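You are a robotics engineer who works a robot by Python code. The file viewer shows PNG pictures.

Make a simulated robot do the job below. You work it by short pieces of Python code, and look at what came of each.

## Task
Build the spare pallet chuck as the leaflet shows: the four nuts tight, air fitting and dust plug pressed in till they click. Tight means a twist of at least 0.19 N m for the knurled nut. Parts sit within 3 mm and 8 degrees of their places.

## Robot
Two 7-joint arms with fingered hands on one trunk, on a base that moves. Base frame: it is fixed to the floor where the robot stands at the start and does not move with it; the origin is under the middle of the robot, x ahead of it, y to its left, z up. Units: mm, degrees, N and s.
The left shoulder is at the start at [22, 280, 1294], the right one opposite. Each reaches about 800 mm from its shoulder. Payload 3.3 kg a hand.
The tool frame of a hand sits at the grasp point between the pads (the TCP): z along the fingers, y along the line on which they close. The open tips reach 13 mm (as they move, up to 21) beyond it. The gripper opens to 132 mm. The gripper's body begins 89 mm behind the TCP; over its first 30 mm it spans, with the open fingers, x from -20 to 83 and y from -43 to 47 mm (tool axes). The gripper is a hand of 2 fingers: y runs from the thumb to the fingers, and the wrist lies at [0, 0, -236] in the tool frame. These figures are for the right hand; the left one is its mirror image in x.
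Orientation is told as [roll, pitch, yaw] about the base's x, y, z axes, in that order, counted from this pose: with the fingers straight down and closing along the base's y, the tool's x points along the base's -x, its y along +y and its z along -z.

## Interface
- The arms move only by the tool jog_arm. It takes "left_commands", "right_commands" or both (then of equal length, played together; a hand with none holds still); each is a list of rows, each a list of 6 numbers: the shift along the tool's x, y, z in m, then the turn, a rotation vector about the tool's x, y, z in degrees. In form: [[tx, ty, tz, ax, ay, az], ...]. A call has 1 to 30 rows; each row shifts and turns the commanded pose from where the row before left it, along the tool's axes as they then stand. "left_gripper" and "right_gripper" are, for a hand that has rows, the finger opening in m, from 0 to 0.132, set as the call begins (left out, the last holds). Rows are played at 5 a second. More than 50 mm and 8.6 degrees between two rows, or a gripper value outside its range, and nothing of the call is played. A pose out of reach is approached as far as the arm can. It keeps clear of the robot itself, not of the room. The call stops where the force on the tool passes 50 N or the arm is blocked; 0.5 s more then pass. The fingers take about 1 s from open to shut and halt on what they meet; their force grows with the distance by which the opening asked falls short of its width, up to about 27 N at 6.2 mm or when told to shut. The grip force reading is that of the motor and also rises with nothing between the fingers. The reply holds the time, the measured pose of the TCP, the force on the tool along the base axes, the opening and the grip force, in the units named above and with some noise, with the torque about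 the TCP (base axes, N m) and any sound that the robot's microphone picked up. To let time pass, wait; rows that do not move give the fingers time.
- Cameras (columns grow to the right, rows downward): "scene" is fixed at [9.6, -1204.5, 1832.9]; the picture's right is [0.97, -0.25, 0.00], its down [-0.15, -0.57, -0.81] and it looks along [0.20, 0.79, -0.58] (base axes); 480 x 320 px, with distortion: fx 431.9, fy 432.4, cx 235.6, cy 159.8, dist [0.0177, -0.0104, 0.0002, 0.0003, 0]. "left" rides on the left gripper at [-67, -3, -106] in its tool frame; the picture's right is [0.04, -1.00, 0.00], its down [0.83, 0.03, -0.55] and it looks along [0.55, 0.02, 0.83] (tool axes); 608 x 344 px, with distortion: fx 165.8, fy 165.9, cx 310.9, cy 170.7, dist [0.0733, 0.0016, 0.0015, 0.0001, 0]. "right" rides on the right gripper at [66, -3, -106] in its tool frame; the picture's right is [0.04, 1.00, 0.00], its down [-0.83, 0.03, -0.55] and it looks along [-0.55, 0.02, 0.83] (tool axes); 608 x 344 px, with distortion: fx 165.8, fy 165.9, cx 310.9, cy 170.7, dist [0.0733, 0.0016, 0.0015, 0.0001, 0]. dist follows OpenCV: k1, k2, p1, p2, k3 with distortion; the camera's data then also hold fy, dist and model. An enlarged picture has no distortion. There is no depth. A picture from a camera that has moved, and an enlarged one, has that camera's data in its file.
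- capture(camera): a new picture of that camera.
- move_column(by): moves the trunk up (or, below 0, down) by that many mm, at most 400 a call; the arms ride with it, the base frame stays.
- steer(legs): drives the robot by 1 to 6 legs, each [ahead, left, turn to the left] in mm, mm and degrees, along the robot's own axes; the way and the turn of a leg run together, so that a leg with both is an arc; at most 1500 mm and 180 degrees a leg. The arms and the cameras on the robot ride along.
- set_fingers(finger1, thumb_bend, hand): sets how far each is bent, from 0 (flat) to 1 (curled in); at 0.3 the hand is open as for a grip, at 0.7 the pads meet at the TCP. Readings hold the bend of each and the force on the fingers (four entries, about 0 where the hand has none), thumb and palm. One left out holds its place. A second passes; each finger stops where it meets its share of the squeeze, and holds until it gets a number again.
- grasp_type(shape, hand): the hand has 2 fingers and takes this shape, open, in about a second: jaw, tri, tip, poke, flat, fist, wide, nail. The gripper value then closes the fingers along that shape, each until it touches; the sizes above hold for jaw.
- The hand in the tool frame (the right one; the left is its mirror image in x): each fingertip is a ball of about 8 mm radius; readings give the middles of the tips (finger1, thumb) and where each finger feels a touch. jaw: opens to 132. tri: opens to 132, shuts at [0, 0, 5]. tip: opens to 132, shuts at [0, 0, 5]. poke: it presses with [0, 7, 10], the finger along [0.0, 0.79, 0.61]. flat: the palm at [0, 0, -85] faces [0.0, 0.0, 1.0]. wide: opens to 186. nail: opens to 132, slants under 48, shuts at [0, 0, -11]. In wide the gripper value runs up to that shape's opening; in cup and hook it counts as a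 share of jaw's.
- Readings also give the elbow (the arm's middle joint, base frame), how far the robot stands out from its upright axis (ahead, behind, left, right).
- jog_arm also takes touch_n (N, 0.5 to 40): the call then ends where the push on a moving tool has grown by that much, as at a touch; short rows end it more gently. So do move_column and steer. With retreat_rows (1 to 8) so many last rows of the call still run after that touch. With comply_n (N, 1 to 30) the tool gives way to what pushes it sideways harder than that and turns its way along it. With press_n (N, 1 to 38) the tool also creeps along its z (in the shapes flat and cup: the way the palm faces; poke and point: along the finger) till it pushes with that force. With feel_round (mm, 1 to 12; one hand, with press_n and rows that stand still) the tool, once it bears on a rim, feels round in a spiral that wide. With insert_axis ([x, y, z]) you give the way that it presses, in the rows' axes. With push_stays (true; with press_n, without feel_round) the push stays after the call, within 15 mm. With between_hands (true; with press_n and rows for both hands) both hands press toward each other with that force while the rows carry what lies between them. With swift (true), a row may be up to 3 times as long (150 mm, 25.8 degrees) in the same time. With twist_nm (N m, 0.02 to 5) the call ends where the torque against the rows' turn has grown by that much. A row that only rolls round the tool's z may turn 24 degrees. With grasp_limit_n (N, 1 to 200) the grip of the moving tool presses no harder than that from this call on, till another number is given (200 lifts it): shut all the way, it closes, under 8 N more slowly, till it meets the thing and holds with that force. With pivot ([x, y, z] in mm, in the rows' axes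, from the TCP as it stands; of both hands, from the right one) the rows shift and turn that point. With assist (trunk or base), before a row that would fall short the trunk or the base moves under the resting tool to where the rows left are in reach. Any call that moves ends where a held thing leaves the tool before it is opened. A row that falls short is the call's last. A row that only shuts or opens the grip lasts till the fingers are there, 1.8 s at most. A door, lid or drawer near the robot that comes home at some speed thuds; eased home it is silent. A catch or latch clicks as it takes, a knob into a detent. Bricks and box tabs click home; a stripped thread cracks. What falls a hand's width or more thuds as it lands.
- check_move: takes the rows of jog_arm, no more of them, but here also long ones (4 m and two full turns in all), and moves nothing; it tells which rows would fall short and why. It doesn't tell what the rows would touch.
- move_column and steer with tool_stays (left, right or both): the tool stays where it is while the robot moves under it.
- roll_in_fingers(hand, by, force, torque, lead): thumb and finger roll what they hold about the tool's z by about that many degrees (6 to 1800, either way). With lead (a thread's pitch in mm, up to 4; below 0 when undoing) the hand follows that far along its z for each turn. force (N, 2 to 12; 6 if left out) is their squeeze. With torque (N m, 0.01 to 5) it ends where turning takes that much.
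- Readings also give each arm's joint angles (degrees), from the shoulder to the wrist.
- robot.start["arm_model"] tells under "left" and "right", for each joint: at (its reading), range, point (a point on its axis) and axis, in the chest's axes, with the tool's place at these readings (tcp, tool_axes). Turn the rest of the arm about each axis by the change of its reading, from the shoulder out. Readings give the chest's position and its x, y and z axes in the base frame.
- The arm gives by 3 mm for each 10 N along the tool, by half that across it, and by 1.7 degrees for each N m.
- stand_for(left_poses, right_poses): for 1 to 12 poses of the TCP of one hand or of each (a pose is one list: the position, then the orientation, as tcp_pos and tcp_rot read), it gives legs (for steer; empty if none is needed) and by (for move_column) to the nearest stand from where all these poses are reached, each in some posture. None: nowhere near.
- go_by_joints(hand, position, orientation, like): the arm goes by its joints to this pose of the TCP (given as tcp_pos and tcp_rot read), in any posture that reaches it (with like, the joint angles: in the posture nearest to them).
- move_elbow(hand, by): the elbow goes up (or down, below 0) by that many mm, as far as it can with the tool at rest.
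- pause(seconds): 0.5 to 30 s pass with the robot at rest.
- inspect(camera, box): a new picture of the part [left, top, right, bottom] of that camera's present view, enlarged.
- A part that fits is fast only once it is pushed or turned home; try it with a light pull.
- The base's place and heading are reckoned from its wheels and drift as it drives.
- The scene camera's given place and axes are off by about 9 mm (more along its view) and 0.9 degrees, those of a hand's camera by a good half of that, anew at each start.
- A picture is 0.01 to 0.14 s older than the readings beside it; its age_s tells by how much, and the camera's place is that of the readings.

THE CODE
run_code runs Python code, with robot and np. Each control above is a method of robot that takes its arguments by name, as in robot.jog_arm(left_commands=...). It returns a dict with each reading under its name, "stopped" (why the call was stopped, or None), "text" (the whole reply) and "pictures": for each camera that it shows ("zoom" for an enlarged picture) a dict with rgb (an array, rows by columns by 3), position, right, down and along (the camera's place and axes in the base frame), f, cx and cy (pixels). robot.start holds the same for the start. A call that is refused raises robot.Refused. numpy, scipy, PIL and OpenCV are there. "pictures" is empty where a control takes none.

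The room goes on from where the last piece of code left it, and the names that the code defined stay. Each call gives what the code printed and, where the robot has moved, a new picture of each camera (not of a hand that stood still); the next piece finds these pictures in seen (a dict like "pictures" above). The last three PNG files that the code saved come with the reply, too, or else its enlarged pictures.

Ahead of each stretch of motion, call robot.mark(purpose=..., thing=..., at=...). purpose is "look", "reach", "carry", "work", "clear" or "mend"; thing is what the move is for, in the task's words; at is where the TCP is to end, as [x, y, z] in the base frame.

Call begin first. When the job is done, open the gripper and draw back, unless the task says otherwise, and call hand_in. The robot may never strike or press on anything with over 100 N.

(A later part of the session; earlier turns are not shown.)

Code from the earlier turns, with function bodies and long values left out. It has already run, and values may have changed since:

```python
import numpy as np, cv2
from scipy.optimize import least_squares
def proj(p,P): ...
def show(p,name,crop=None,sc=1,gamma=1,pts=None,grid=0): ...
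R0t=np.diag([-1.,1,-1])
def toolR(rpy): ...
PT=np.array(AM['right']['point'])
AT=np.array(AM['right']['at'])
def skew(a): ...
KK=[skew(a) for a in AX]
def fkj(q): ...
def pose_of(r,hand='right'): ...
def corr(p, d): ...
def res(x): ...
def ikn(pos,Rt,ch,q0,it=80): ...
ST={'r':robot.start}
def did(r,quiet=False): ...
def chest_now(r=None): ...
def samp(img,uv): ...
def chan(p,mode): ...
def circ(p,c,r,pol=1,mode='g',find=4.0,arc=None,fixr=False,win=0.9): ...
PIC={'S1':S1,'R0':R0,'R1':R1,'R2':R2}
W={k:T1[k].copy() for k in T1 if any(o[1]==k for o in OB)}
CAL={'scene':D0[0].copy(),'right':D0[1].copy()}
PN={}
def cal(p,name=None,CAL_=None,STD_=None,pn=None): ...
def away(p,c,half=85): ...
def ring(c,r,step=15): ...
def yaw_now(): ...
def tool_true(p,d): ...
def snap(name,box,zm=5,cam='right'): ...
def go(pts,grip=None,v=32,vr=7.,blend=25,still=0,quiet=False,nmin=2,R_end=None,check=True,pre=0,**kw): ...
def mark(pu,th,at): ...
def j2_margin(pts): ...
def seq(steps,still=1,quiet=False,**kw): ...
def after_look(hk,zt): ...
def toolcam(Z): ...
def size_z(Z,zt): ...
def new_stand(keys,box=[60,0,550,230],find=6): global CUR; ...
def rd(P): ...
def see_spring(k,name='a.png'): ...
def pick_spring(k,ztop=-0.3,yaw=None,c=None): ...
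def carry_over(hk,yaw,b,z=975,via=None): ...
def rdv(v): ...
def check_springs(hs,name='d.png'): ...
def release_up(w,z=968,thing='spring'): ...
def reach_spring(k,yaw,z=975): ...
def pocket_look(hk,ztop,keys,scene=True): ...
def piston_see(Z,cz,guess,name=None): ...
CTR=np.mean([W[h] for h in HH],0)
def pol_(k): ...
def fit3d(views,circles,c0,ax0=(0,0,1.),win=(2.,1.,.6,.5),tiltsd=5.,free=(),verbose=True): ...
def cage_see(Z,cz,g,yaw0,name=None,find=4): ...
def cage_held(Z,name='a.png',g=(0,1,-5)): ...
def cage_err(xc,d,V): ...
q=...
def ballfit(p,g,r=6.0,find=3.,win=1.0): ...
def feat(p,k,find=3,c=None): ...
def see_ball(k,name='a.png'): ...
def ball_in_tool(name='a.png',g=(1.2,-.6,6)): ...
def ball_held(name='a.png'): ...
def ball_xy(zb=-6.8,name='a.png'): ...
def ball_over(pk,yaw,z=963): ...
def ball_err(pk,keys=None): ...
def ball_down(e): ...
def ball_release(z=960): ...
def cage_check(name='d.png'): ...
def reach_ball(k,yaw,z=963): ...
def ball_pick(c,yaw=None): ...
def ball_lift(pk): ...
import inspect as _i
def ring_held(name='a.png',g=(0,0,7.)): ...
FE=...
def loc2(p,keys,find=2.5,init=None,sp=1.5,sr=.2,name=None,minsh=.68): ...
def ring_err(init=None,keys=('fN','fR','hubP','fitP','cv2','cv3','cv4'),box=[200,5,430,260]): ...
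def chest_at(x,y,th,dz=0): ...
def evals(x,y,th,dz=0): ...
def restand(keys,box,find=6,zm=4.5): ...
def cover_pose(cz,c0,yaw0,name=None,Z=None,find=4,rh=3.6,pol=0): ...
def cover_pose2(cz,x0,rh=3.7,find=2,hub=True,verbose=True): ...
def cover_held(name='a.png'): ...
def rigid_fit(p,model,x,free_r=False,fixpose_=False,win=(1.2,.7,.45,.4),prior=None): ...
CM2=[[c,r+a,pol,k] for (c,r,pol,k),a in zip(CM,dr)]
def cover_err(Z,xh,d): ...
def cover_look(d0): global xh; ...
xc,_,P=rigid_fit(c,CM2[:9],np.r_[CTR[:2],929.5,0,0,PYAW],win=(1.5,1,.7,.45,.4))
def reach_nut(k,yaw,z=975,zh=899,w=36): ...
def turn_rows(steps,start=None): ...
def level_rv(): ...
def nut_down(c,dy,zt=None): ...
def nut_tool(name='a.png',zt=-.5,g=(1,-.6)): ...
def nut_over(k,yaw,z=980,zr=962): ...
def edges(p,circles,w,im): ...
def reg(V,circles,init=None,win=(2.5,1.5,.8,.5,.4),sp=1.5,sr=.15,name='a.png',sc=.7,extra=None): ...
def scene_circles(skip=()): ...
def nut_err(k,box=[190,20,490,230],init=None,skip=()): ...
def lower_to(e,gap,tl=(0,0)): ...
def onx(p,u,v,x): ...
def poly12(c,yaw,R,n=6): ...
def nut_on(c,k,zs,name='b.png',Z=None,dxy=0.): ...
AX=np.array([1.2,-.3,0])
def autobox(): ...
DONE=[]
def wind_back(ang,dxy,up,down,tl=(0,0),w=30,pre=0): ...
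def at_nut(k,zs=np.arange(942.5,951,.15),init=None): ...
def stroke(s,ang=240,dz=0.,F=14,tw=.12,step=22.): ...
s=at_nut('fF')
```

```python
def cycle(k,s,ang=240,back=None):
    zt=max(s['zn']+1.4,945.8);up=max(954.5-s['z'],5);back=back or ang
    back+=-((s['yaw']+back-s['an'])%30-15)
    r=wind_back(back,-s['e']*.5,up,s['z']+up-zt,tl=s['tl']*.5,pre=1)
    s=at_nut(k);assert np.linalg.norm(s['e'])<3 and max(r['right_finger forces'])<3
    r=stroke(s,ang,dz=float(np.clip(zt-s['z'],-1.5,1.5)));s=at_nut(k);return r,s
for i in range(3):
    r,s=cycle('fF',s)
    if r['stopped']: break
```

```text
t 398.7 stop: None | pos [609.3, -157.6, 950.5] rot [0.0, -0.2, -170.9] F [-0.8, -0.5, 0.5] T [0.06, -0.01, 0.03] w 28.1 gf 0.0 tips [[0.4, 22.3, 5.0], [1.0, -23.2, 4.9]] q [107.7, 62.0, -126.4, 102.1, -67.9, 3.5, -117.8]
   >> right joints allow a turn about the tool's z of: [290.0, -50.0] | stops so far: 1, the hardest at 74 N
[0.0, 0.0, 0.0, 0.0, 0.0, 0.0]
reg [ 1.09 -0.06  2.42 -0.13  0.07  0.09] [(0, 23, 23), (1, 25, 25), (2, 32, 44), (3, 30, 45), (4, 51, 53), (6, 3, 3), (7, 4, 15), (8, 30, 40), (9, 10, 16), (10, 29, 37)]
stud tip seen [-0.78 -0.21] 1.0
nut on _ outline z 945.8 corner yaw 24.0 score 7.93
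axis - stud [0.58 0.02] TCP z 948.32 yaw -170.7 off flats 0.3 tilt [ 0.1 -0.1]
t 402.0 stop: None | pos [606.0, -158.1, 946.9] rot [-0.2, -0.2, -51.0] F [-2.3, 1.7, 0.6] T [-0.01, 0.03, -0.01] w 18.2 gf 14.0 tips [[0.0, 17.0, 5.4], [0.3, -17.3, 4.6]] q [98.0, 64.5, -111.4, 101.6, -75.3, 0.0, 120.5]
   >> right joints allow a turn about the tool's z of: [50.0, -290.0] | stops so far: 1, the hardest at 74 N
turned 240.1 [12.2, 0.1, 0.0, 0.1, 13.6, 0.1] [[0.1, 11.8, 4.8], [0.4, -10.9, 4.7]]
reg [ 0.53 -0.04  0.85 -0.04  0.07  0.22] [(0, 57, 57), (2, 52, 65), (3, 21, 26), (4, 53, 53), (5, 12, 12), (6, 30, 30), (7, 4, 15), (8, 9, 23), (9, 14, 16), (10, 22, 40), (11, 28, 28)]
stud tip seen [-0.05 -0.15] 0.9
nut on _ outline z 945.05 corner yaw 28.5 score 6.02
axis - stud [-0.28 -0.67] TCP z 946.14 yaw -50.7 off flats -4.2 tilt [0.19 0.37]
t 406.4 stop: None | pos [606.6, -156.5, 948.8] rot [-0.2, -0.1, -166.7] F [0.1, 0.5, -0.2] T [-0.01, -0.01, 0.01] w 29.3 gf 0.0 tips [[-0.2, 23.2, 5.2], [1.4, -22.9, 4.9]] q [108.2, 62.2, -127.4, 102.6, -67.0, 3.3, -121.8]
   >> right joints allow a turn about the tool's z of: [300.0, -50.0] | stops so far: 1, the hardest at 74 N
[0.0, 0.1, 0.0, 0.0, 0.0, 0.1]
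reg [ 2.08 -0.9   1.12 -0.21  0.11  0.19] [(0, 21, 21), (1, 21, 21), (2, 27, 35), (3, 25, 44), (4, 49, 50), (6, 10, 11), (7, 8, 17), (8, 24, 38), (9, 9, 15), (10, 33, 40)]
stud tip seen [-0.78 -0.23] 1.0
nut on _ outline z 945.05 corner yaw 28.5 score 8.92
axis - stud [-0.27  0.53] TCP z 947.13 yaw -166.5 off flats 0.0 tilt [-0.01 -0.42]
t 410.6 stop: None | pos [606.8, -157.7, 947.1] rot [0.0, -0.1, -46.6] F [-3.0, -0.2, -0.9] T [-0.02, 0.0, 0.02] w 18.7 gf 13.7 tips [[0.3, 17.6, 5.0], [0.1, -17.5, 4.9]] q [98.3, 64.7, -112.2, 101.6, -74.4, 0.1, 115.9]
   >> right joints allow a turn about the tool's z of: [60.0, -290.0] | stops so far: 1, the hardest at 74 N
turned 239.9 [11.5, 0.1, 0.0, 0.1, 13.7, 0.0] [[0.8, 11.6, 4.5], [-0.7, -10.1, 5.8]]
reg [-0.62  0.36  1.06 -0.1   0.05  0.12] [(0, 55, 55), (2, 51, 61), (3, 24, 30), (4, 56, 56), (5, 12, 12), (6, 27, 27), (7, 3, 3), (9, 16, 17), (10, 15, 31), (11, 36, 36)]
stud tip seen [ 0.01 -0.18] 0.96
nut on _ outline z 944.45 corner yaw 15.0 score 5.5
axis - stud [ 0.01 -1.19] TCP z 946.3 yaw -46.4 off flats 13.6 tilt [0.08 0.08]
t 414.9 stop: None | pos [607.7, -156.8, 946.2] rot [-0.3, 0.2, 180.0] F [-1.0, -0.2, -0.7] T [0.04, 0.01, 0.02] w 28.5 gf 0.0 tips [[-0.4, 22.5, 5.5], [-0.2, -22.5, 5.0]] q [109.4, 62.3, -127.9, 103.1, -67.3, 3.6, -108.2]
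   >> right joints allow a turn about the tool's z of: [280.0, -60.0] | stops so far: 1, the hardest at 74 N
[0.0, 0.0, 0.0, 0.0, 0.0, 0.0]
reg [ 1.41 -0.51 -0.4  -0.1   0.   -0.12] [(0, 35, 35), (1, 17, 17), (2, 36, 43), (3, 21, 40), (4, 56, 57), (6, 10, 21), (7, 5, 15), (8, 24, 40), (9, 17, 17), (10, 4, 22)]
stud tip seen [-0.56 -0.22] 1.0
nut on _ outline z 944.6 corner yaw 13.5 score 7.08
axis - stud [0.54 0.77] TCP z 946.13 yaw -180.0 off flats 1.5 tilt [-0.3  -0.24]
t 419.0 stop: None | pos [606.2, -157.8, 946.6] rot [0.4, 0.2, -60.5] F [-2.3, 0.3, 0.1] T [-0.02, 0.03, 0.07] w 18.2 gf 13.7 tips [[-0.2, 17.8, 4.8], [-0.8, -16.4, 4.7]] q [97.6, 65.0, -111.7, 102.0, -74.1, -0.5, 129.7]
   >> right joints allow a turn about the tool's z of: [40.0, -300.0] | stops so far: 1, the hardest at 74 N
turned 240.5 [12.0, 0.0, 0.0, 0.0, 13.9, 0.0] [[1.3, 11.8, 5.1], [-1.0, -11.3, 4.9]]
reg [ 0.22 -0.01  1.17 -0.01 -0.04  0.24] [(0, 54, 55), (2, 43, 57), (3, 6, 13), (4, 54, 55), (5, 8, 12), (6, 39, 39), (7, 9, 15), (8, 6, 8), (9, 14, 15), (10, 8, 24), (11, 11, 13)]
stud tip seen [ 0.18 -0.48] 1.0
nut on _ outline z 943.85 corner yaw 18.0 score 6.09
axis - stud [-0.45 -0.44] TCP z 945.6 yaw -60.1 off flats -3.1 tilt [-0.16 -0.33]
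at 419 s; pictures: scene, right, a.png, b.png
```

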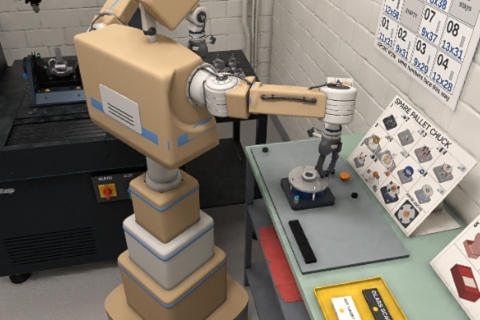

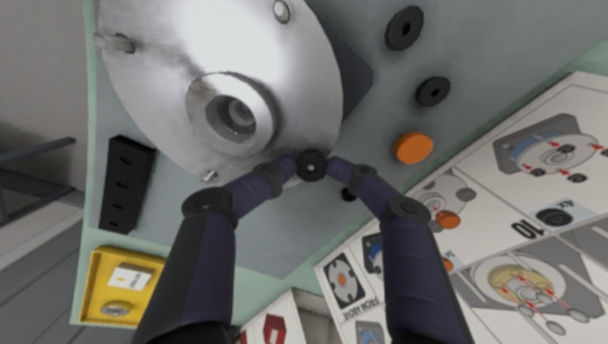

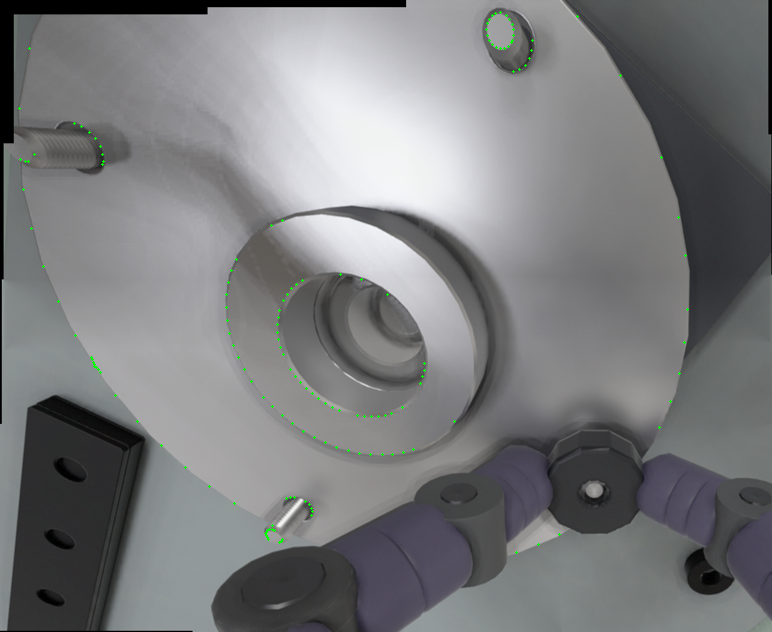

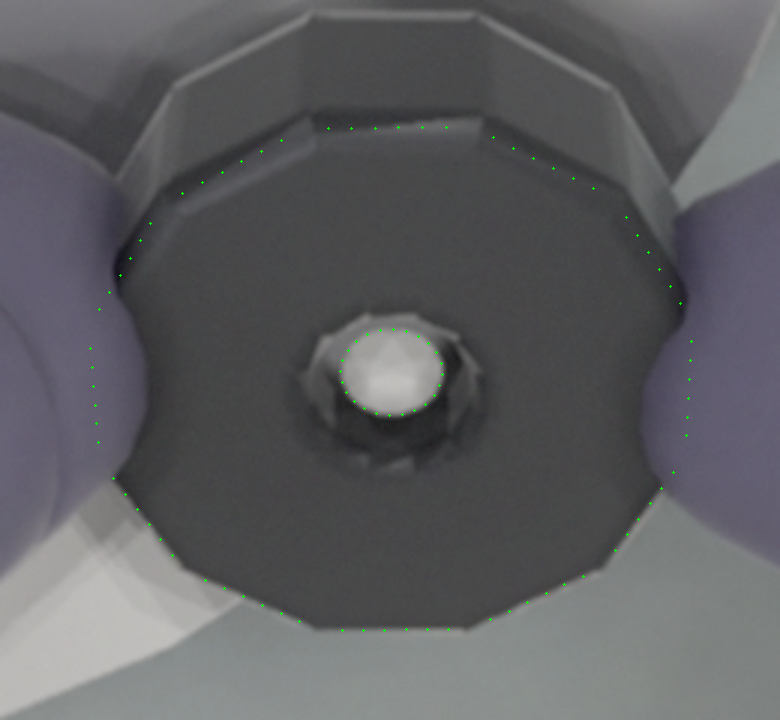

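```python
print(list(robot.capture(camera='right').keys()))
def tq(n=3):
    T=[];F=[]
    for i in range(n):
        r=robot.pause(seconds=.5);T.append(r['right_ft_torque']);F.append(r['right_mean force']);ST['r']=r
    T=np.array(T);print('torque z',T[:,2],'mean',T.mean(0).round(3),'force',np.mean(F,0).round(2));return T[:,2].mean()
tq(3)
```

```text
['stopped', 'text', 'taken', 'pictures']
torque z [0.   0.05 0.01] mean [-0.02  0.02  0.02] force [-2.75  0.68  0.05]
at 420 s; pictures: scene
```

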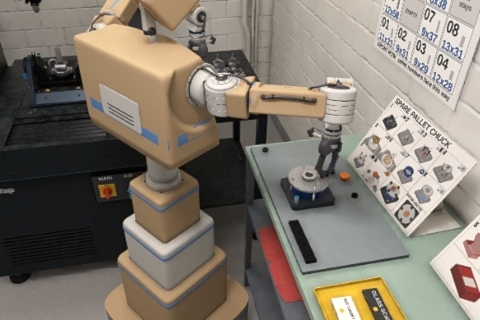

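```python
def regrip(k,s,back):
    zt=max(s['zn']+1.4,945.8);up=max(954.5-s['z'],5);back+=-((s['yaw']+back-s['an'])%30-15)
    r=wind_back(back,-s['e']*.5,up,s['z']+up-zt,tl=s['tl']*.5,pre=1)
    s=at_nut(k,zs=np.arange(941.5,951,.15));assert np.linalg.norm(s['e'])<3 and max(r['right_finger forces'])<3
    s['dz']=float(np.clip(zt-s['z'],-1.5,1.5));return s
s=regrip('fF',s,245)
r=stroke(s,230,dz=s['dz'],F=15,tw=.2,step=12.)
s=at_nut('fF',zs=np.arange(941.5,951,.15))
```

```text
t 424.9 stop: None | pos [606.1, -157.9, 947.6] rot [-0.1, -0.2, -176.9] F [-0.9, -0.2, -0.4] T [0.01, 0.0, 0.02] w 28.8 gf 0.0 tips [[-0.3, 23.0, 4.1], [-1.0, -22.7, 5.5]] q [106.6, 62.9, -124.4, 102.5, -68.8, 3.0, -112.2]
   >> right joints allow a turn about the tool's z of: [290.0, -60.0] | stops so far: 1, the hardest at 74 N
[0.0, 0.0, 0.0, 0.0, 0.0, 0.0]
reg [ 1.41 -1.37  0.64 -0.16  0.08  0.1 ] [(0, 31, 31), (1, 21, 21), (2, 31, 35), (3, 25, 41), (4, 55, 56), (7, 12, 16), (8, 27, 31), (9, 16, 17), (10, 6, 24)]
stud tip seen [-0.71 -0.35] 1.0
nut on _ outline z 943.9 corner yaw 18.0 score 7.04
axis - stud [-0.62 -0.03] TCP z 946.13 yaw -176.7 off flats 0.3 tilt [ 0.05 -0.23]
t 429.0 stop: stopped in row 15 (right hand): the torque grew by the amount asked; the commanded pose is now the measured one | pos [608.1, -157.0, 947.1] rot [0.2, -0.2, 62.3] F [0.6, -0.5, -1.2] T [-0.01, 0.03, 0.12] w 19.6 gf 15.2 tips [[0.6, 18.2, 5.1], [-0.1, -17.0, 4.3]] q [100.2, 64.8, -113.3, 102.0, -74.7, 1.1, 7.2]
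   >> right joints allow a turn about the tool's z of: [160.0, -180.0] | stops so far: 1, the hardest at 74 N | stopped in row 15 (right hand): the torque grew by the amount asked; the commanded pose is now the measured one
turned 120.8 [13.7, 0.0, 0.1, 0.0, 14.5, 0.0] [[-1.3, 12.4, 5.5], [0.4, -10.4, 4.4]]
reg [-0.22 -3.5  -0.65  0.35  0.07  0.31] [(0, 55, 55), (2, 50, 51), (3, 16, 47), (4, 64, 64), (5, 9, 9), (6, 3, 4), (7, 15, 16), (8, 6, 9), (9, 11, 14), (10, 5, 14), (12, 40, 40), (13, 25, 40)]
stud tip seen [-0.23  0.06] 1.0
nut on _ outline z 943.6 corner yaw 21.0 score 5.67
axis - stud [ 0.95 -0.27] TCP z 946.1 yaw 62.7 off flats -3.3 tilt [-0.27 -0.49]
at 429 s; pictures: scene, right, a.png, b.png
```

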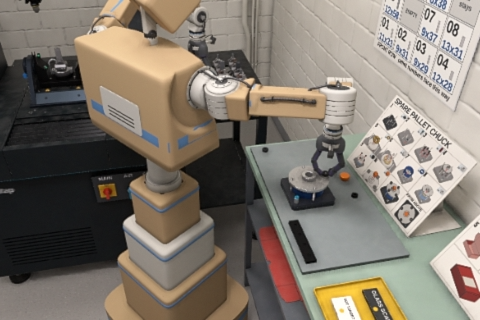

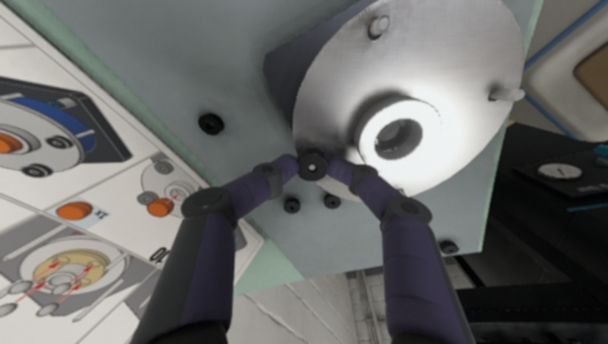

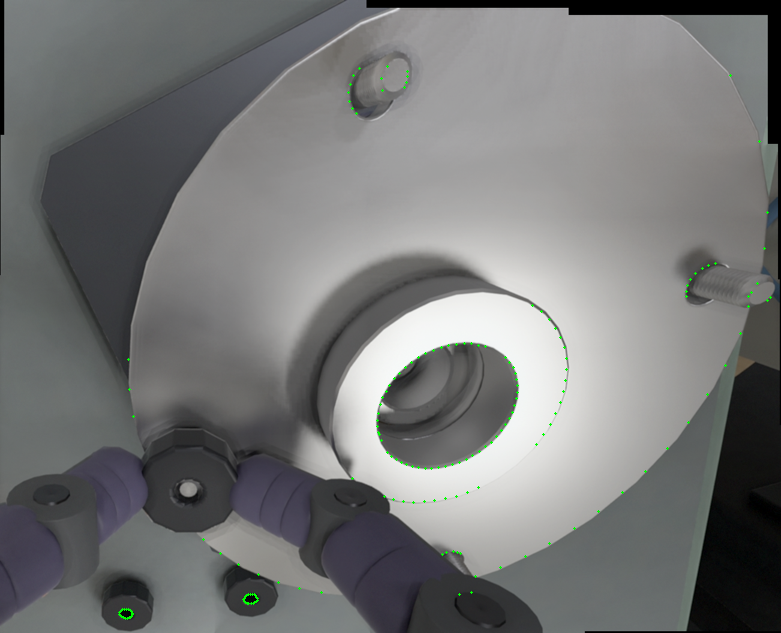

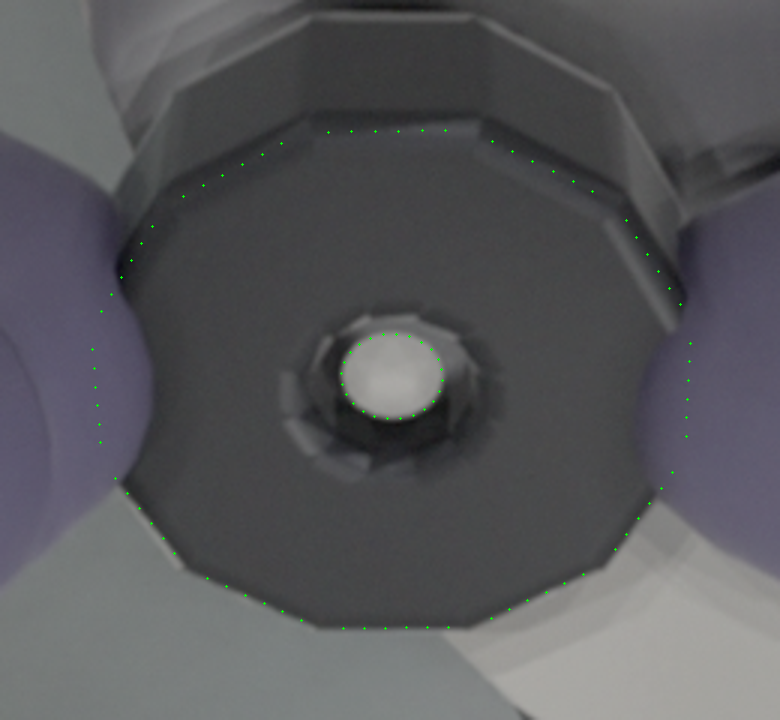

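```python
def snug(ang,tw=.24,F=18):
    y0=yaw_now();n=max(2,int(np.ceil(ang/2)))
    r=did(robot.jog_arm(right_commands=[[0,0,0,0,0,ang/n]]*n+[[0]*6],twist_nm=tw,grasp_limit_n=F));print('turned',round((y0-yaw_now()+180)%360-180,1),r['right_finger forces'],r.get('right_touch'));return r
r=snug(8);T=tq(2)
s=at_nut('fF',zs=np.arange(941.5,951,.15))
```

```text
t 430.5 stop: None | pos [607.9, -156.8, 947.2] rot [-0.1, -0.2, 54.2] F [1.2, -1.0, -0.6] T [0.0, -0.02, 0.28] w 19.7 gf 17.9 tips [[0.4, 18.1, 4.1], [-0.2, -16.9, 5.1]] q [99.5, 64.8, -112.3, 102.1, -75.2, 0.6, 15.3]
   >> right joints allow a turn about the tool's z of: [160.0, -190.0] | stops so far: 1, the hardest at 74 N
turned 8.1 [17.2, 0.1, 0.0, 0.0, 18.7, 0.1] [[-0.5, 12.9, 4.8], [1.3, -11.6, 3.5]]
torque z [0.23 0.23] mean [-0.01  0.02  0.23] force [ 1.16 -1.02  0.15]
reg [-0.9  -3.53 -0.43  0.35 -0.11  0.28] [(0, 57, 57), (2, 59, 67), (3, 17, 46), (4, 65, 65), (5, 16, 18), (6, 11, 21), (7, 14, 16), (8, 5, 9), (9, 6, 10), (10, 6, 9), (12, 40, 40), (13, 22, 39)]
stud tip seen [-0.2   0.01] 1.0
nut on _ outline z 943.6 corner yaw 16.5 score 5.89
axis - stud [ 0.81 -0.11] TCP z 946.0 yaw 54.6 off flats -6.9 tilt [-0.44 -0.36]
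at 432 s; pictures: scene, right, a.png, b.png
```

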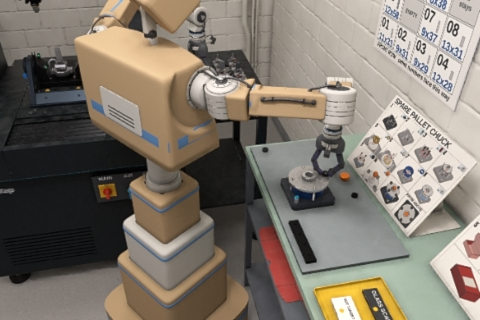

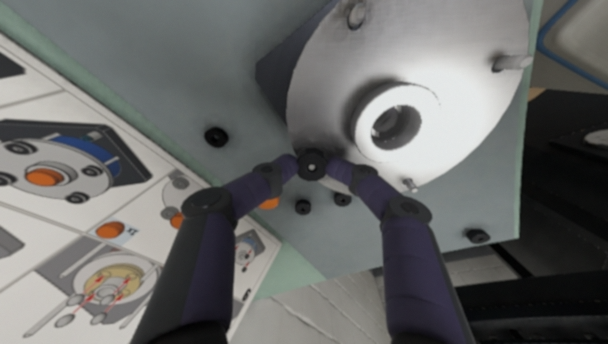

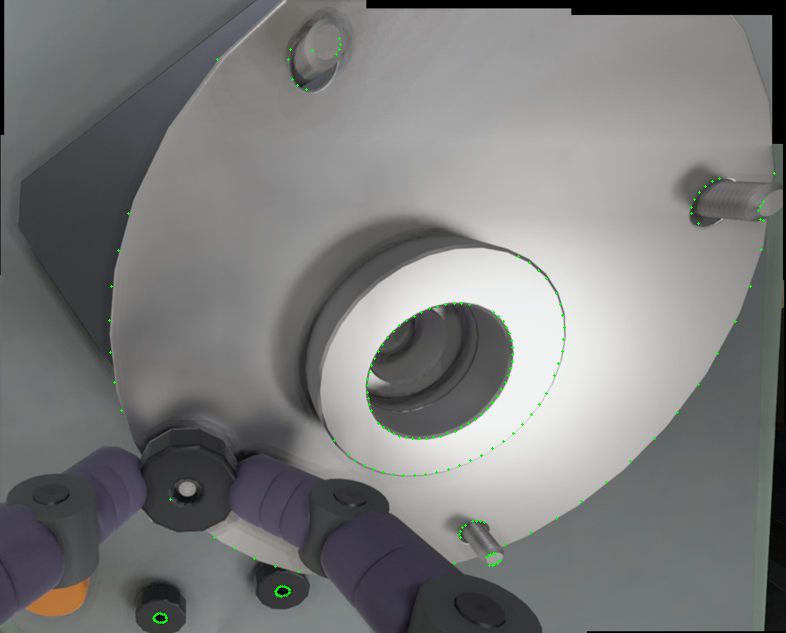

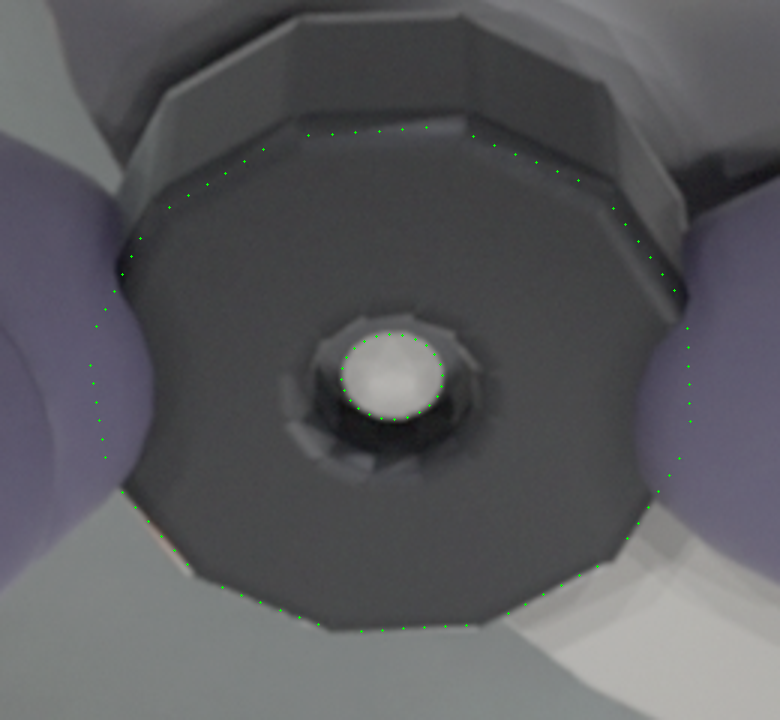

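```python
r=snug(3,tw=.15);T=tq(2)
assert (2*T+r['right_ft_torque'][2])/3>.225
DONE.append('F')
p,_=pose_of(ST['r']);mark('clear','knurled nut',[p[0],p[1],975])
r=seq([(0,0,0),(0,0,3),(0,0,7),(0,0,9),(0,0,7),(0,0,3)],still=0,right_gripper=.028)
V=snap(None,autobox(),5);d=reg(V,scene_circles(('F',)))
c=cal(V,None,pn=d);zn,an=nut_on(c,'fF',np.arange(941.5,951,.15))
x2,_,P=rigid_fit(c,CM2[:9],xc,win=(1,.7,.45,.4));print(x2-xc)
ch=chest_now()
for y in (222,190,177,135,87,40,-3,-48):
    print(y,[ (k,ikn(rd(np.r_[W[k][:2],947]),toolR([0,0,y]),ch,np.r_[ST['r']['right_joint angles'][:6],70-y],40)[0].round()[[1,4,6]].tolist()) for k in ('fN','fL','fR')])
```

```text
t 432.2 stop: None | pos [608.0, -156.9, 947.2] rot [0.0, -0.2, 51.4] F [0.5, -0.1, 0.1] T [0.0, -0.04, 0.27] w 19.2 gf 18.0 tips [[0.4, 17.8, 4.9], [0.2, -16.9, 5.1]] q [99.3, 64.8, -111.9, 101.8, -75.4, 0.8, 18.1]
   >> right joints allow a turn about the tool's z of: [150.0, -190.0] | stops so far: 1, the hardest at 74 N
turned 2.8 [18.2, 0.0, 0.0, 0.0, 19.2, 0.1] [[-0.2, 12.8, 4.5], [0.9, -12.5, 4.9]]
torque z [0.24 0.2 ] mean [ 0.01 -0.03  0.22] force [ 1.31 -1.28  0.  ]
t 435.3 stop: None | pos [607.2, -157.9, 976.3] rot [0.1, -0.1, 51.0] F [0.7, 0.0, -0.1] T [-0.02, -0.01, 0.01] w 28.4 gf 0.1 tips [[1.3, 21.5, 5.0], [0.5, -22.7, 4.3]] q [110.9, 64.2, -120.4, 104.5, -76.1, 5.4, 20.6]
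   >> right joints allow a turn about the tool's z of: [150.0, -190.0] | stops so far: 1, the hardest at 74 N
reg [ 0.12 -3.24  0.55  0.55  0.    0.29] [(0, 63, 63), (2, 64, 64), (3, 15, 43), (4, 63, 63), (5, 18, 18), (6, 7, 14), (7, 13, 14), (8, 4, 10), (9, 5, 7), (10, 11, 16), (12, 40, 40), (13, 19, 31)]
nut on fF outline z 943.15 corner yaw 13.5 score 5.79
rigid [ 549.62 -153.43  930.26    0.11   -0.06   -2.72] dr  [(67, 67), (66, 66), (6, 38), (64, 64), (24, 27), (15, 27), (9, 16)]
[-0.05  0.14 -0.2   0.02  0.01 -0.08]
Traceback (most recent call last):
  File "code159", line 11, in <module>
    print(y,[ (k,ikn(rd(np.r_[W[k][:2],947]),toolR([0,0,y]),ch,np.r_[ST['r']['right_joint angles'][:6],70-y],40)[0].round()[[1,4,6]].tolist()) for k in ('fN','fL','fR')])
                 ~~~^^^^^^^^^^^^^^^^^^^^^^^^^^^^^^^^^^^^^^^^^^^^^^^^^^^^^^^^^^^^^^^^^^^^^^^^^^^^^^^^^^^^^^^^^^^^
  File "code17", line 5, in ikn
    a,B,ps,J=fkj(q);e=np.r_[p-a,cv2.Rodrigues(Rr@B.T)[0].ravel()*300]
             ~~~^^^
  File "code12", line 8, in fkj
    ps.append(R@PT[i]+t);ax.append(R@AX[i]);a=np.radians(q[i]-AT[i])
                                   ~^~~~~~
ValueError: matmul: Input operand 1 does not have enough dimensions (has 0, gufunc core with signature (n?,k),(k,m?)->(n?,m?) requires 1)
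at 435 s; pictures: scene, right, a.png, b.png
```

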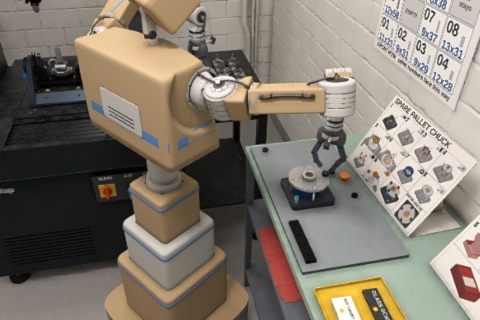

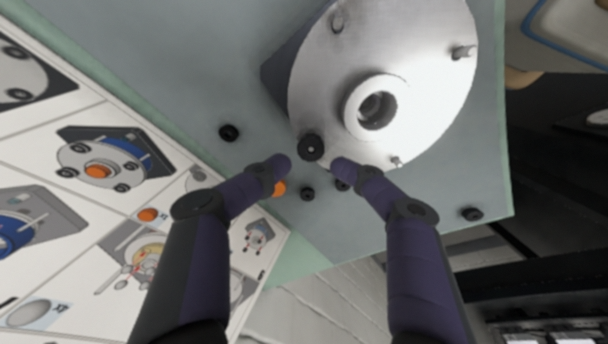

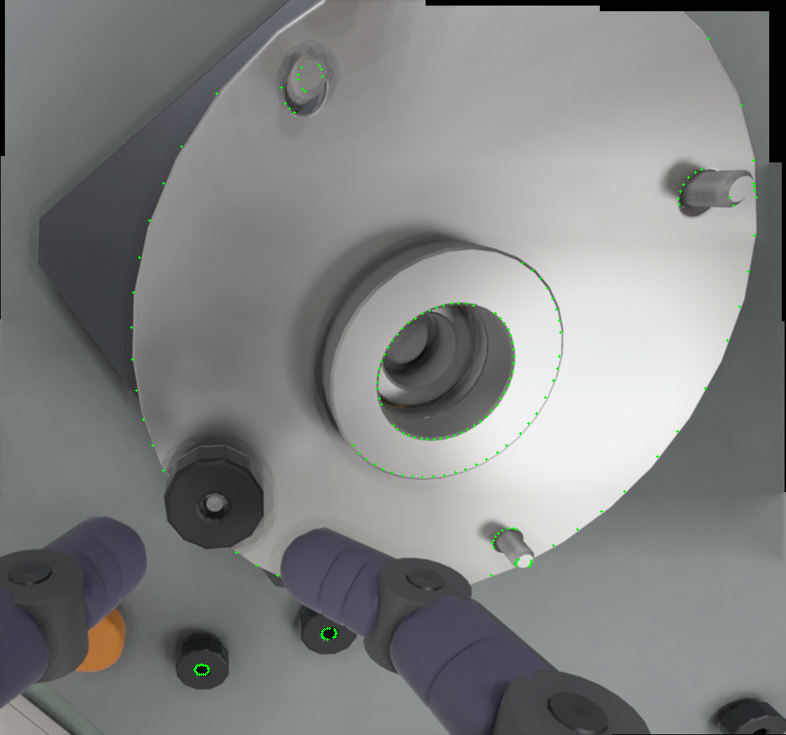

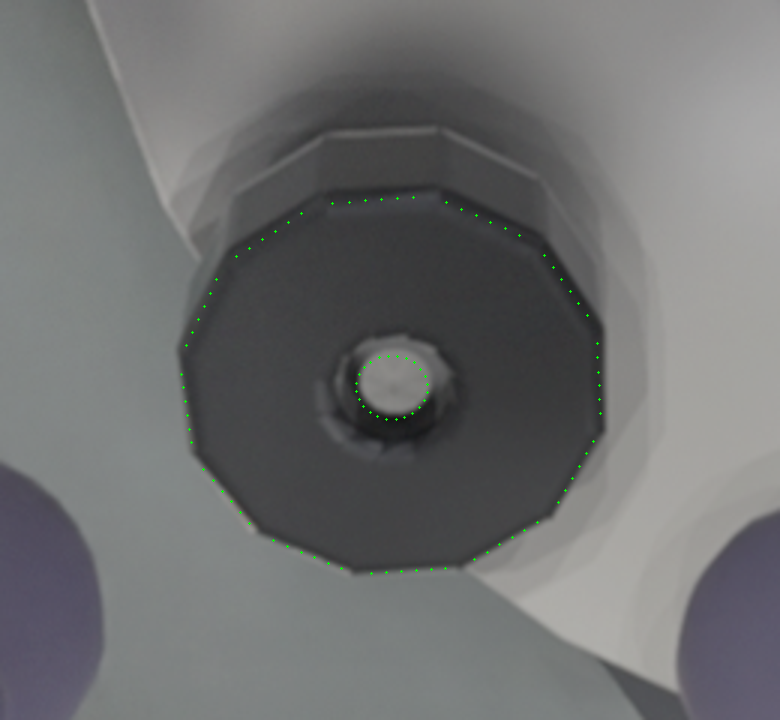

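```python
AXT=np.array([1.2,-.3,0]);am=robot.start['arm_model']['right'];print(type(am),am if not isinstance(am,dict) else list(am.keys()));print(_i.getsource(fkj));print(PT,AT)
```

```text
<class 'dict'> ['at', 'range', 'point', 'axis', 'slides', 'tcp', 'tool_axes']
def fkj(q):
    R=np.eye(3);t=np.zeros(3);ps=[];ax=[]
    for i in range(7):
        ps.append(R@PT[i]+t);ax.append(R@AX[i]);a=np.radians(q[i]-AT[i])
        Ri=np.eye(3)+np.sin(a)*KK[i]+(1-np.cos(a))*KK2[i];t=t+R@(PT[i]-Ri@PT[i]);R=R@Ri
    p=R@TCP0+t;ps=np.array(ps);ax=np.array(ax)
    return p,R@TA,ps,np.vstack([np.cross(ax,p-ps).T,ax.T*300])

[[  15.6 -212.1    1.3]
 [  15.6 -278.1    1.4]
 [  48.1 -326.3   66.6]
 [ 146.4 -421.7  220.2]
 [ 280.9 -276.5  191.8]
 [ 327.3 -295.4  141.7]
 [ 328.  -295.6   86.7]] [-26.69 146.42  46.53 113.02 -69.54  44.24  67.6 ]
at 435 s; pictures: none, as the robot has not moved
```

```python
AX=np.array(am['axis'],float);AX/=np.linalg.norm(AX,axis=1)[:,None];print(np.abs(skew(AX[0])-KK[0]).max())
def at_nut(k,zs=np.arange(941.5,951,.15),init=None):
    V=snap(None,autobox(),5);d=reg(V,scene_circles(tuple(DONE)+(k[1],)),init,sc=.6);t,R=tool_true(V,d);Rr=R@R0t;a=t+Rr@AXT
    Z=snap(None,[262,135,363,192],6);c=cal(Z,None,pn=d)
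    cc,_,_,sh=circ(c,W[k],2.03,-1,'g',find=1.5,arc=away(c,W[k],105),fixr=True,win=.4)
    ok=sh>.6 and np.linalg.norm(cc-W[k])<1.6;S=cc if ok else W[k];print('stud tip seen',(cc-W[k])[:2],round(sh,2))
    W['_']=S;z,an=nut_on(c,'_',zs);del W['_'];yw=np.degrees(np.arctan2(Rr[1,0],Rr[0,0]))
    print('axis - stud',(a-S)[:2],'TCP z',round(a[2],2),'yaw',round(yw,1),'off flats',round((yw-an)%30-15,1),'tilt',np.degrees(Rr[:2,2]));return dict(e=(a-S)[:2],z=a[2],zn=z,an=an,yaw=yw,tl=np.degrees(Rr[:2,2]),V=V,d=d)
V=snap(None,[200,0,520,240],5)
FE['fL']=(2.03,-1);FE['fN']=(2.03,-1);FE['fF']=(2.03,-1);FE['fR']=(2.03,0)
d=loc2(V,['fF','fL','fN','fR','n2','n3','n4'],find=1.5,init=d*.5,name='c.png',minsh=.55);c=cal(V,None,pn=d)
x2,_,P=rigid_fit(c,CM2[:9],xc,win=(1.5,1,.7,.45,.4));print(x2-xc);show(V,'a.png',gamma=.7,sc=.7,pts=proj(c,P))
ch=chest_now()
for y in (222,190,177,135,87,40,-3,-48):
    print(y,[ (k,ikn(rd(np.r_[W[k][:2],947]),toolR([0,0,y]),ch,np.r_[ST['r']['right_joint angles'][:6],70-y],40)[0].round()[[1,4,6]].tolist()) for k in ('fN','fL','fR')])
```

```text
0.0
loc [-0.1  -2.4   0.71  0.39 -0.04  0.04] {'fF': [-0.06, 0.11], 'fL': [-0.08, 0.23], 'fN': [0.06, 0.02], 'fR': [-0.03, -0.05], 'n2': [0.05, -0.12], 'n3': [0.17, -0.3], 'n4': [-0.07, 0.0]}
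rigid [ 549.85 -152.94  930.65    0.07    0.21   -2.91] dr  [(68, 68), (65, 66), (8, 38), (63, 63), (24, 26), (15, 25), (6, 15)]
[ 0.18  0.63  0.19 -0.02  0.28 -0.27]
222 [('fN', [68.0, -74.0, -126.0]), ('fL', [55.0, -69.0, -132.0]), ('fR', [80.0, -78.0, -151.0])]
190 [('fN', [68.0, -74.0, -94.0]), ('fL', [55.0, -69.0, -100.0]), ('fR', [80.0, -78.0, -119.0])]
177 [('fN', [68.0, -74.0, -81.0]), ('fL', [55.0, -69.0, -87.0]), ('fR', [80.0, -78.0, -106.0])]
135 [('fN', [68.0, -74.0, -39.0]), ('fL', [55.0, -69.0, -45.0]), ('fR', [80.0, -78.0, -64.0])]
87 [('fN', [68.0, -74.0, 9.0]), ('fL', [55.0, -69.0, 3.0]), ('fR', [80.0, -78.0, -16.0])]
40 [('fN', [68.0, -74.0, 56.0]), ('fL', [55.0, -69.0, 50.0]), ('fR', [80.0, -78.0, 31.0])]
-3 [('fN', [68.0, -74.0, 99.0]), ('fL', [55.0, -70.0, 93.0]), ('fR', [80.0, -78.0, 74.0])]
-48 [('fN', [68.0, -74.0, 144.0]), ('fL', [55.0, -70.0, 138.0]), ('fR', [80.0, -78.0, 119.0])]
at 435 s; pictures: c.png, a.png
```

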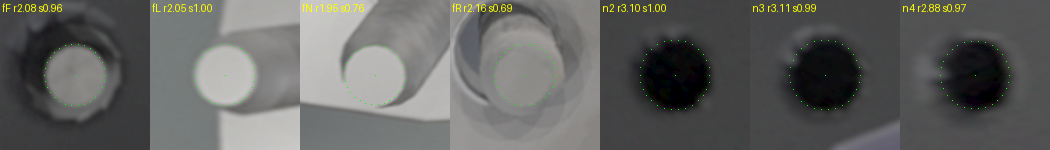

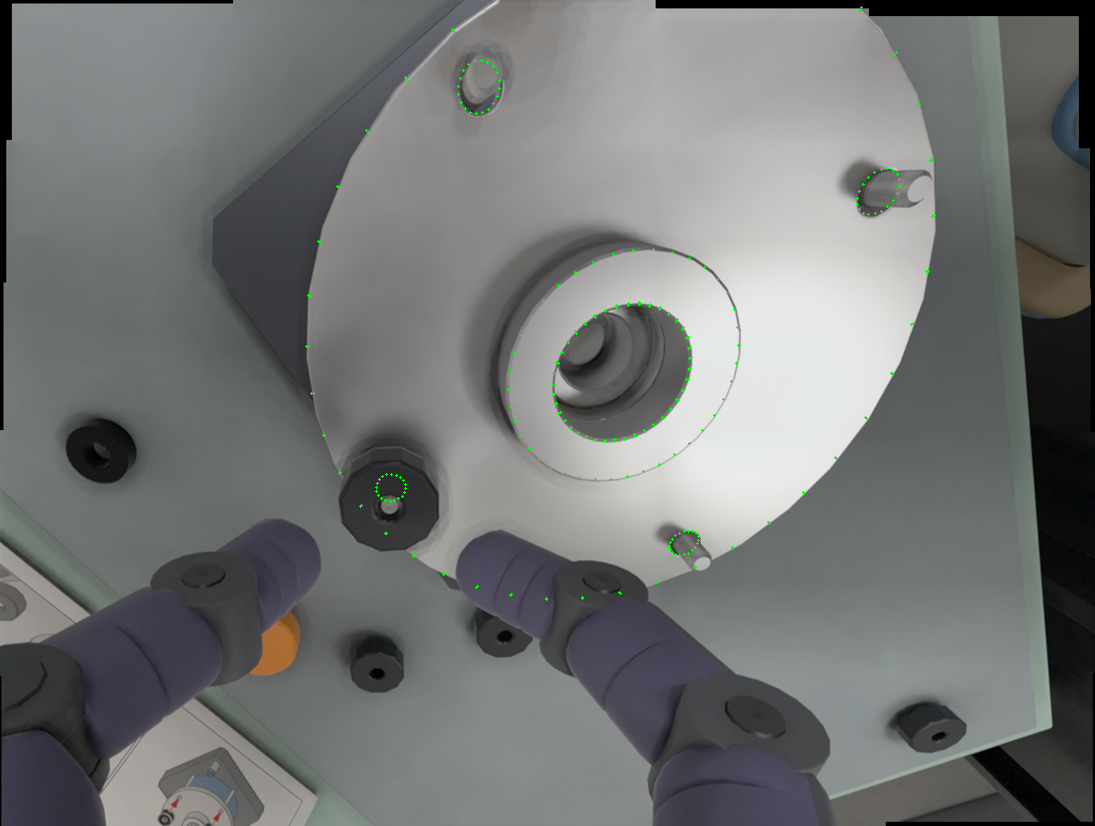

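```python
xc=np.r_[x2[:2],930.5,0,0,x2[5]];W['bore']=np.r_[xc[:2],xc[2]+14.2];PIC['R11']=V;PN['R11']=d
AN={}
for k in ('n2','n3'): AN[k]=nut_on(c,k,np.arange(873,875.1,.15),name=None)[1]
def flat_yaw(an,near): return near-((near-an)%30-15)
y2=flat_yaw(AN['n2'],142);print(y2)
def reach_nut(k,yaw,z=976,zh=899,w=34):
    p,_=pose_of(ST['r']);s=rd(W[k]);T=s-toolR([0,0,yaw])@np.array([-1.,-.4,0]);mark('reach','knurled nut',[T[0],T[1],876.5]);y0=yaw_now()
    if abs(yaw-y0-360)<abs(yaw-y0) and ST['r']['right_joint angles'][6]<-60: y0+=360
    pts=[(T[0],T[1],z,y0+(yaw-y0)*.8),(T[0],T[1],zh,yaw)]
    mg=j2_margin(pts);print(mg);assert min(mg)>=14
    return go(pts,grip=w,blend=20,v=26,vr=8.2,still=1)
def see_nut(k):
    Z=snap(None,[255,100,370,200],6);cz=corr(Z,CAL['right']);g=rd(W[k])
    h=circ(cz,g,3.1,1,'g',find=4,win=.5);print('nut seen',h[0],'vs map',h[0]-g,h[1:]);assert h[3]>.6
    W['_']=h[0];z,an=nut_on(cz,'_',np.arange(g[2]-1.5,g[2]+.6,.15));del W['_'];return h[0],an
r=reach_nut('n2',y2)
cn,an=see_nut('n2')
```

```text
nut on n2 outline z 874.5 corner yaw 10.5 score 4.03
nut on n3 outline z 874.35 corner yaw 10.5 score 4.34
145.5
[56, 58]
t 438.8 stop: None | pos [682.6, -68.9, 899.3] rot [-0.4, 0.3, 145.6] F [0.1, -0.3, 1.0] T [-0.02, -0.01, 0.02] w 34.9 gf 0.0 tips [[-0.4, 24.9, 5.4], [-0.3, -25.6, 4.9]] q [95.2, 37.7, -125.8, 67.1, -60.0, 15.3, -80.1]
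   >> right joints allow a turn about the tool's z of: [270.0, -100.0] | stops so far: 1, the hardest at 74 N
nut seen [679.93 -66.93 875.56] vs map [-2.19  1.    0.  ] (np.float64(3.1639586965950857), 0.043249867029355626, np.float64(0.9444444444444444))
nut on _ outline z 875.56 corner yaw 12.0 score 5.23
at 439 s; pictures: scene, right, b.png
```

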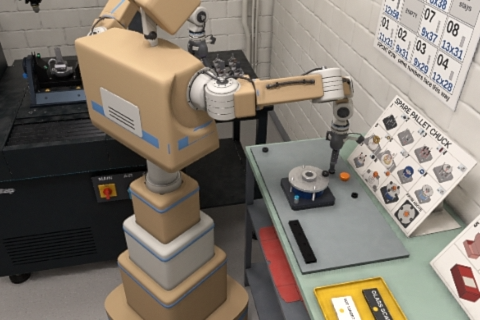

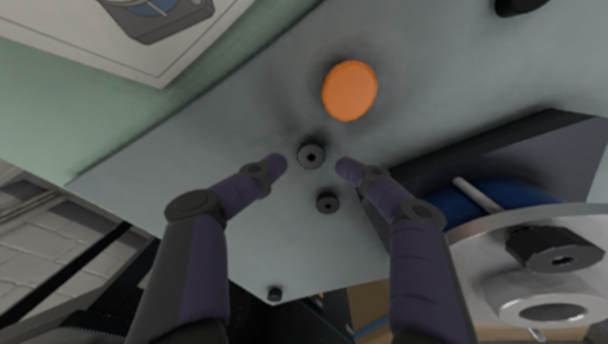

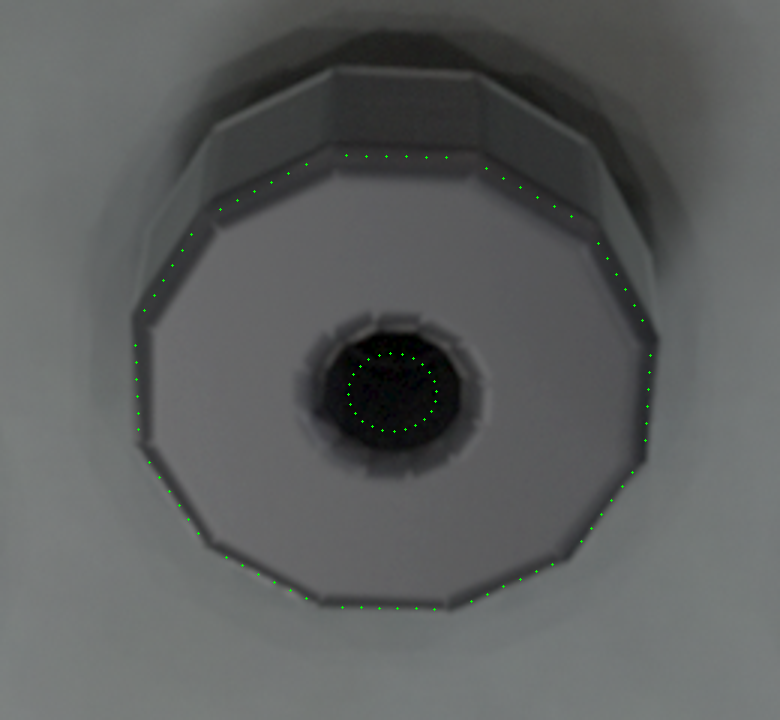

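```python
def nut_rel(k,init=None):
    """the loose nut k in the tool-aligned frame, by the map"""
    V=snap(None,[200,70,520,335],4.5);d=loc2(V,[k],find=4,sp=2,sr=.1,init=init);d=reg(V,scene_circles(tuple(DONE)),d,sc=.5,win=(2,1.2,.8,.5,.4));t,R=tool_true(V,d);Rr=R@R0t
    c=cal(V,None,pn=d);h=circ(c,W[k],3.1,1,'g',find=1.5,win=.5);q=Rr.T@(h[0]-t);print('nut in tool-aligned frame',q,'true-read',t-V['tcp'][0]);return q
def nut_down(q,dy=0):
    t,R=pose_of(ST['r']);dv=R@R0t@(q-[1.2,-.3,-1.2]);print(dv)
    w=np.array([2,3,3,2.5,1.5,.7]);w/=w.sum();wl=np.array([.25,.35,.3,.1,0,0]);rv=level_rv()+[0,0,dy]
    r=did(robot.jog_arm(right_commands=turn_rows([((dv[0]*a,dv[1]*a,dv[2]*b_),rv*a) for a,b_ in zip(wl,w)]),touch_n=3));print(r['right_finger forces'],r.get('right_touch'));return r
q=nut_rel('n2');assert abs(q[2]+24)<3 and np.linalg.norm(q[:2])<6
r=nut_down(q,flat_yaw(an,yaw_now())-yaw_now())
q=nut_rel('n2');nt=nut_tool('b.png',zt=q[2])
```

```text
Traceback (most recent call last):
  File "code163", line 9, in <module>
    q=nut_rel('n2');assert abs(q[2]+24)<3 and np.linalg.norm(q[:2])<6
  File "code163", line 3, in nut_rel
    V=snap(None,[200,70,520,335],4.5);d=loc2(V,[k],find=4,sp=2,sr=.1,init=init);d=reg(V,scene_circles(tuple(DONE)),d,sc=.5,win=(2,1.2,.8,.5,.4));t,R=tool_true(V,d);Rr=R@R0t
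                                        ~~~~^^^^^^^^^^^^^^^^^^^^^^^^^^^^^^^^^^^
  File "code121", line 12, in loc2
    P=np.array([W[k] for k in ks]);uv=np.array(uv);sg=(0.12*p['f']/np.linalg.norm(P-c['position'],axis=1)+.15)[:,None]
                                                                                  ~^~~~~~~~~~~~~~
ValueError: operands could not be broadcast together with shapes (0,) (3,)
at 439 s; pictures: 1912_zoom.png, 1913_zoom.png, 1914_zoom.png
```

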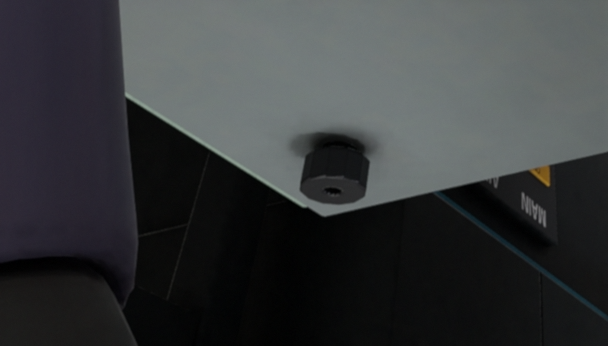

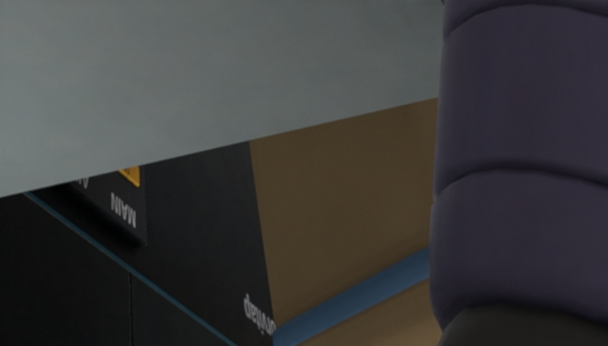

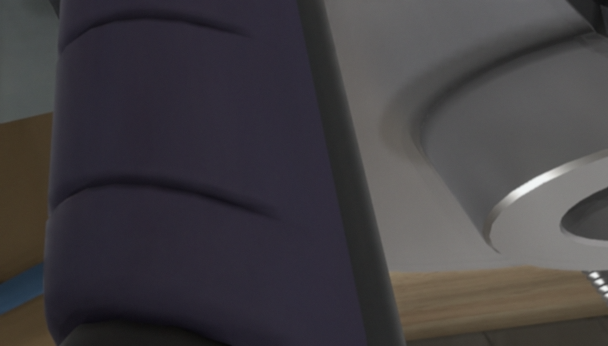

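```python
def q_of(c):
    t,R=pose_of(ST['r']);return (R@R0t).T@(c-t)
def nut_down(q,dy=0):
    t,R=pose_of(ST['r']);dv=R@R0t@(q-[1.2,-.3,-1.0]);print(dv)
    w=np.array([2,3,3,2.5,1.5,.7]);w/=w.sum();wl=np.array([.25,.35,.3,.1,0,0]);rv=level_rv()+[0,0,dy]
    r=did(robot.jog_arm(right_commands=turn_rows([((dv[0]*a,dv[1]*a,dv[2]*b_),rv*a) for a,b_ in zip(wl,w)]),touch_n=3));print(r['right_finger forces'],r.get('right_touch'));return r
def nut_size(g,name='b.png'):
    """nut in the tool-aligned frame from its silhouette; depth from its size"""
    Z=snap(None,[262,135,363,192],6);cz=toolcam(Z);im=chan(cz,'lin');x=np.array(g,float)
    W['_']=x[:3];_,x[3]=nut_on(cz,'_',[x[2]],name=None);del W['_']
    def geo(x,ex=0):
        P=poly12(x[:3],x[3],NSIL+ex,8);nrm=np.repeat(np.c_[np.cos(np.radians(x[3]+15+30*np.arange(12))),np.sin(np.radians(x[3]+15+30*np.arange(12))),np.zeros(12)],8,0);return P,nrm
    P,nrm=geo(x);vd=P-cz['position'];s_=(vd*nrm).sum(1)/np.linalg.norm(vd,axis=1);far=s_>.1;near=s_<-.2;dz=np.where(near,-HEADH,0)[:,None]*[0,0,1.];m=far|near
    for w in (1.5,.8,.5):
        P,nrm=geo(x);P=P+dz;ds=np.linspace(-w,w,41);Q=(P[:,None]+nrm[:,None]*ds[None,:,None]).reshape(-1,3);Nn=np.repeat(nrm,41,0)
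        g_=(samp(im,proj(cz,Q+Nn*.12))-samp(im,proj(cz,Q-Nn*.12))).reshape(-1,41);k=g_.argmax(1);ok=m&(k>0)&(k<40)&(g_.max(1)>3);E=proj(cz,P+nrm*ds[k][:,None])
        N=proj(cz,P+nrm*.1)-proj(cz,P);T=proj(cz,P+np.cross([0,0,1],nrm)*.1)-proj(cz,P);N=np.c_[T[:,1],-T[:,0]];N/=np.linalg.norm(N,axis=1)[:,None]
        x=least_squares(lambda y:np.r_[((proj(cz,geo(y)[0]+dz)-E)*N).sum(1)[ok]/.5,(y[2]-g[2])/3],x,loss='cauchy').x
    print('nut by size',x,ok.sum());show(Z,name,gamma=.5,sc=1.3,pts=proj(cz,(geo(x)[0]+dz)[ok]));return x
NSIL=12.45;HEADH=8.
r=nut_down(q_of(cn),flat_yaw(an,yaw_now())-yaw_now())
nt=nut_tool('a.png',zt=875.56-r['right_tcp_pos'][2]);xs=nut_size(np.r_[nt[0],15])
```

```text
[ -1.86   1.04 -22.74]
t 440.3 stop: None | pos [681.9, -66.8, 876.1] rot [0.3, -0.3, 146.9] F [-0.2, 0.0, 0.7] T [0.01, 0.04, 0.03] w 34.9 gf 0.0 tips [[-0.4, 24.9, 5.4], [-0.3, -25.6, 4.9]] q [90.7, 36.2, -123.6, 62.4, -59.8, 15.2, -83.6]
   >> right joints allow a turn about the tool's z of: [280.0, -100.0] | stops so far: 1, the hardest at 74 N
[0.0, 0.1, 0.0, 0.0, 0.1, 0.1] None
hole [ 1.   -0.24 -0.54] 3.15 1.0 poly [ 3.94 15.    0.1 ]
nut on _ outline z -0.54 corner yaw 15.0 score 5.91
nut by size [ 1.4  -0.25 -1.47 14.02] 72
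at 440 s; pictures: scene, right, a.png, b.png
```

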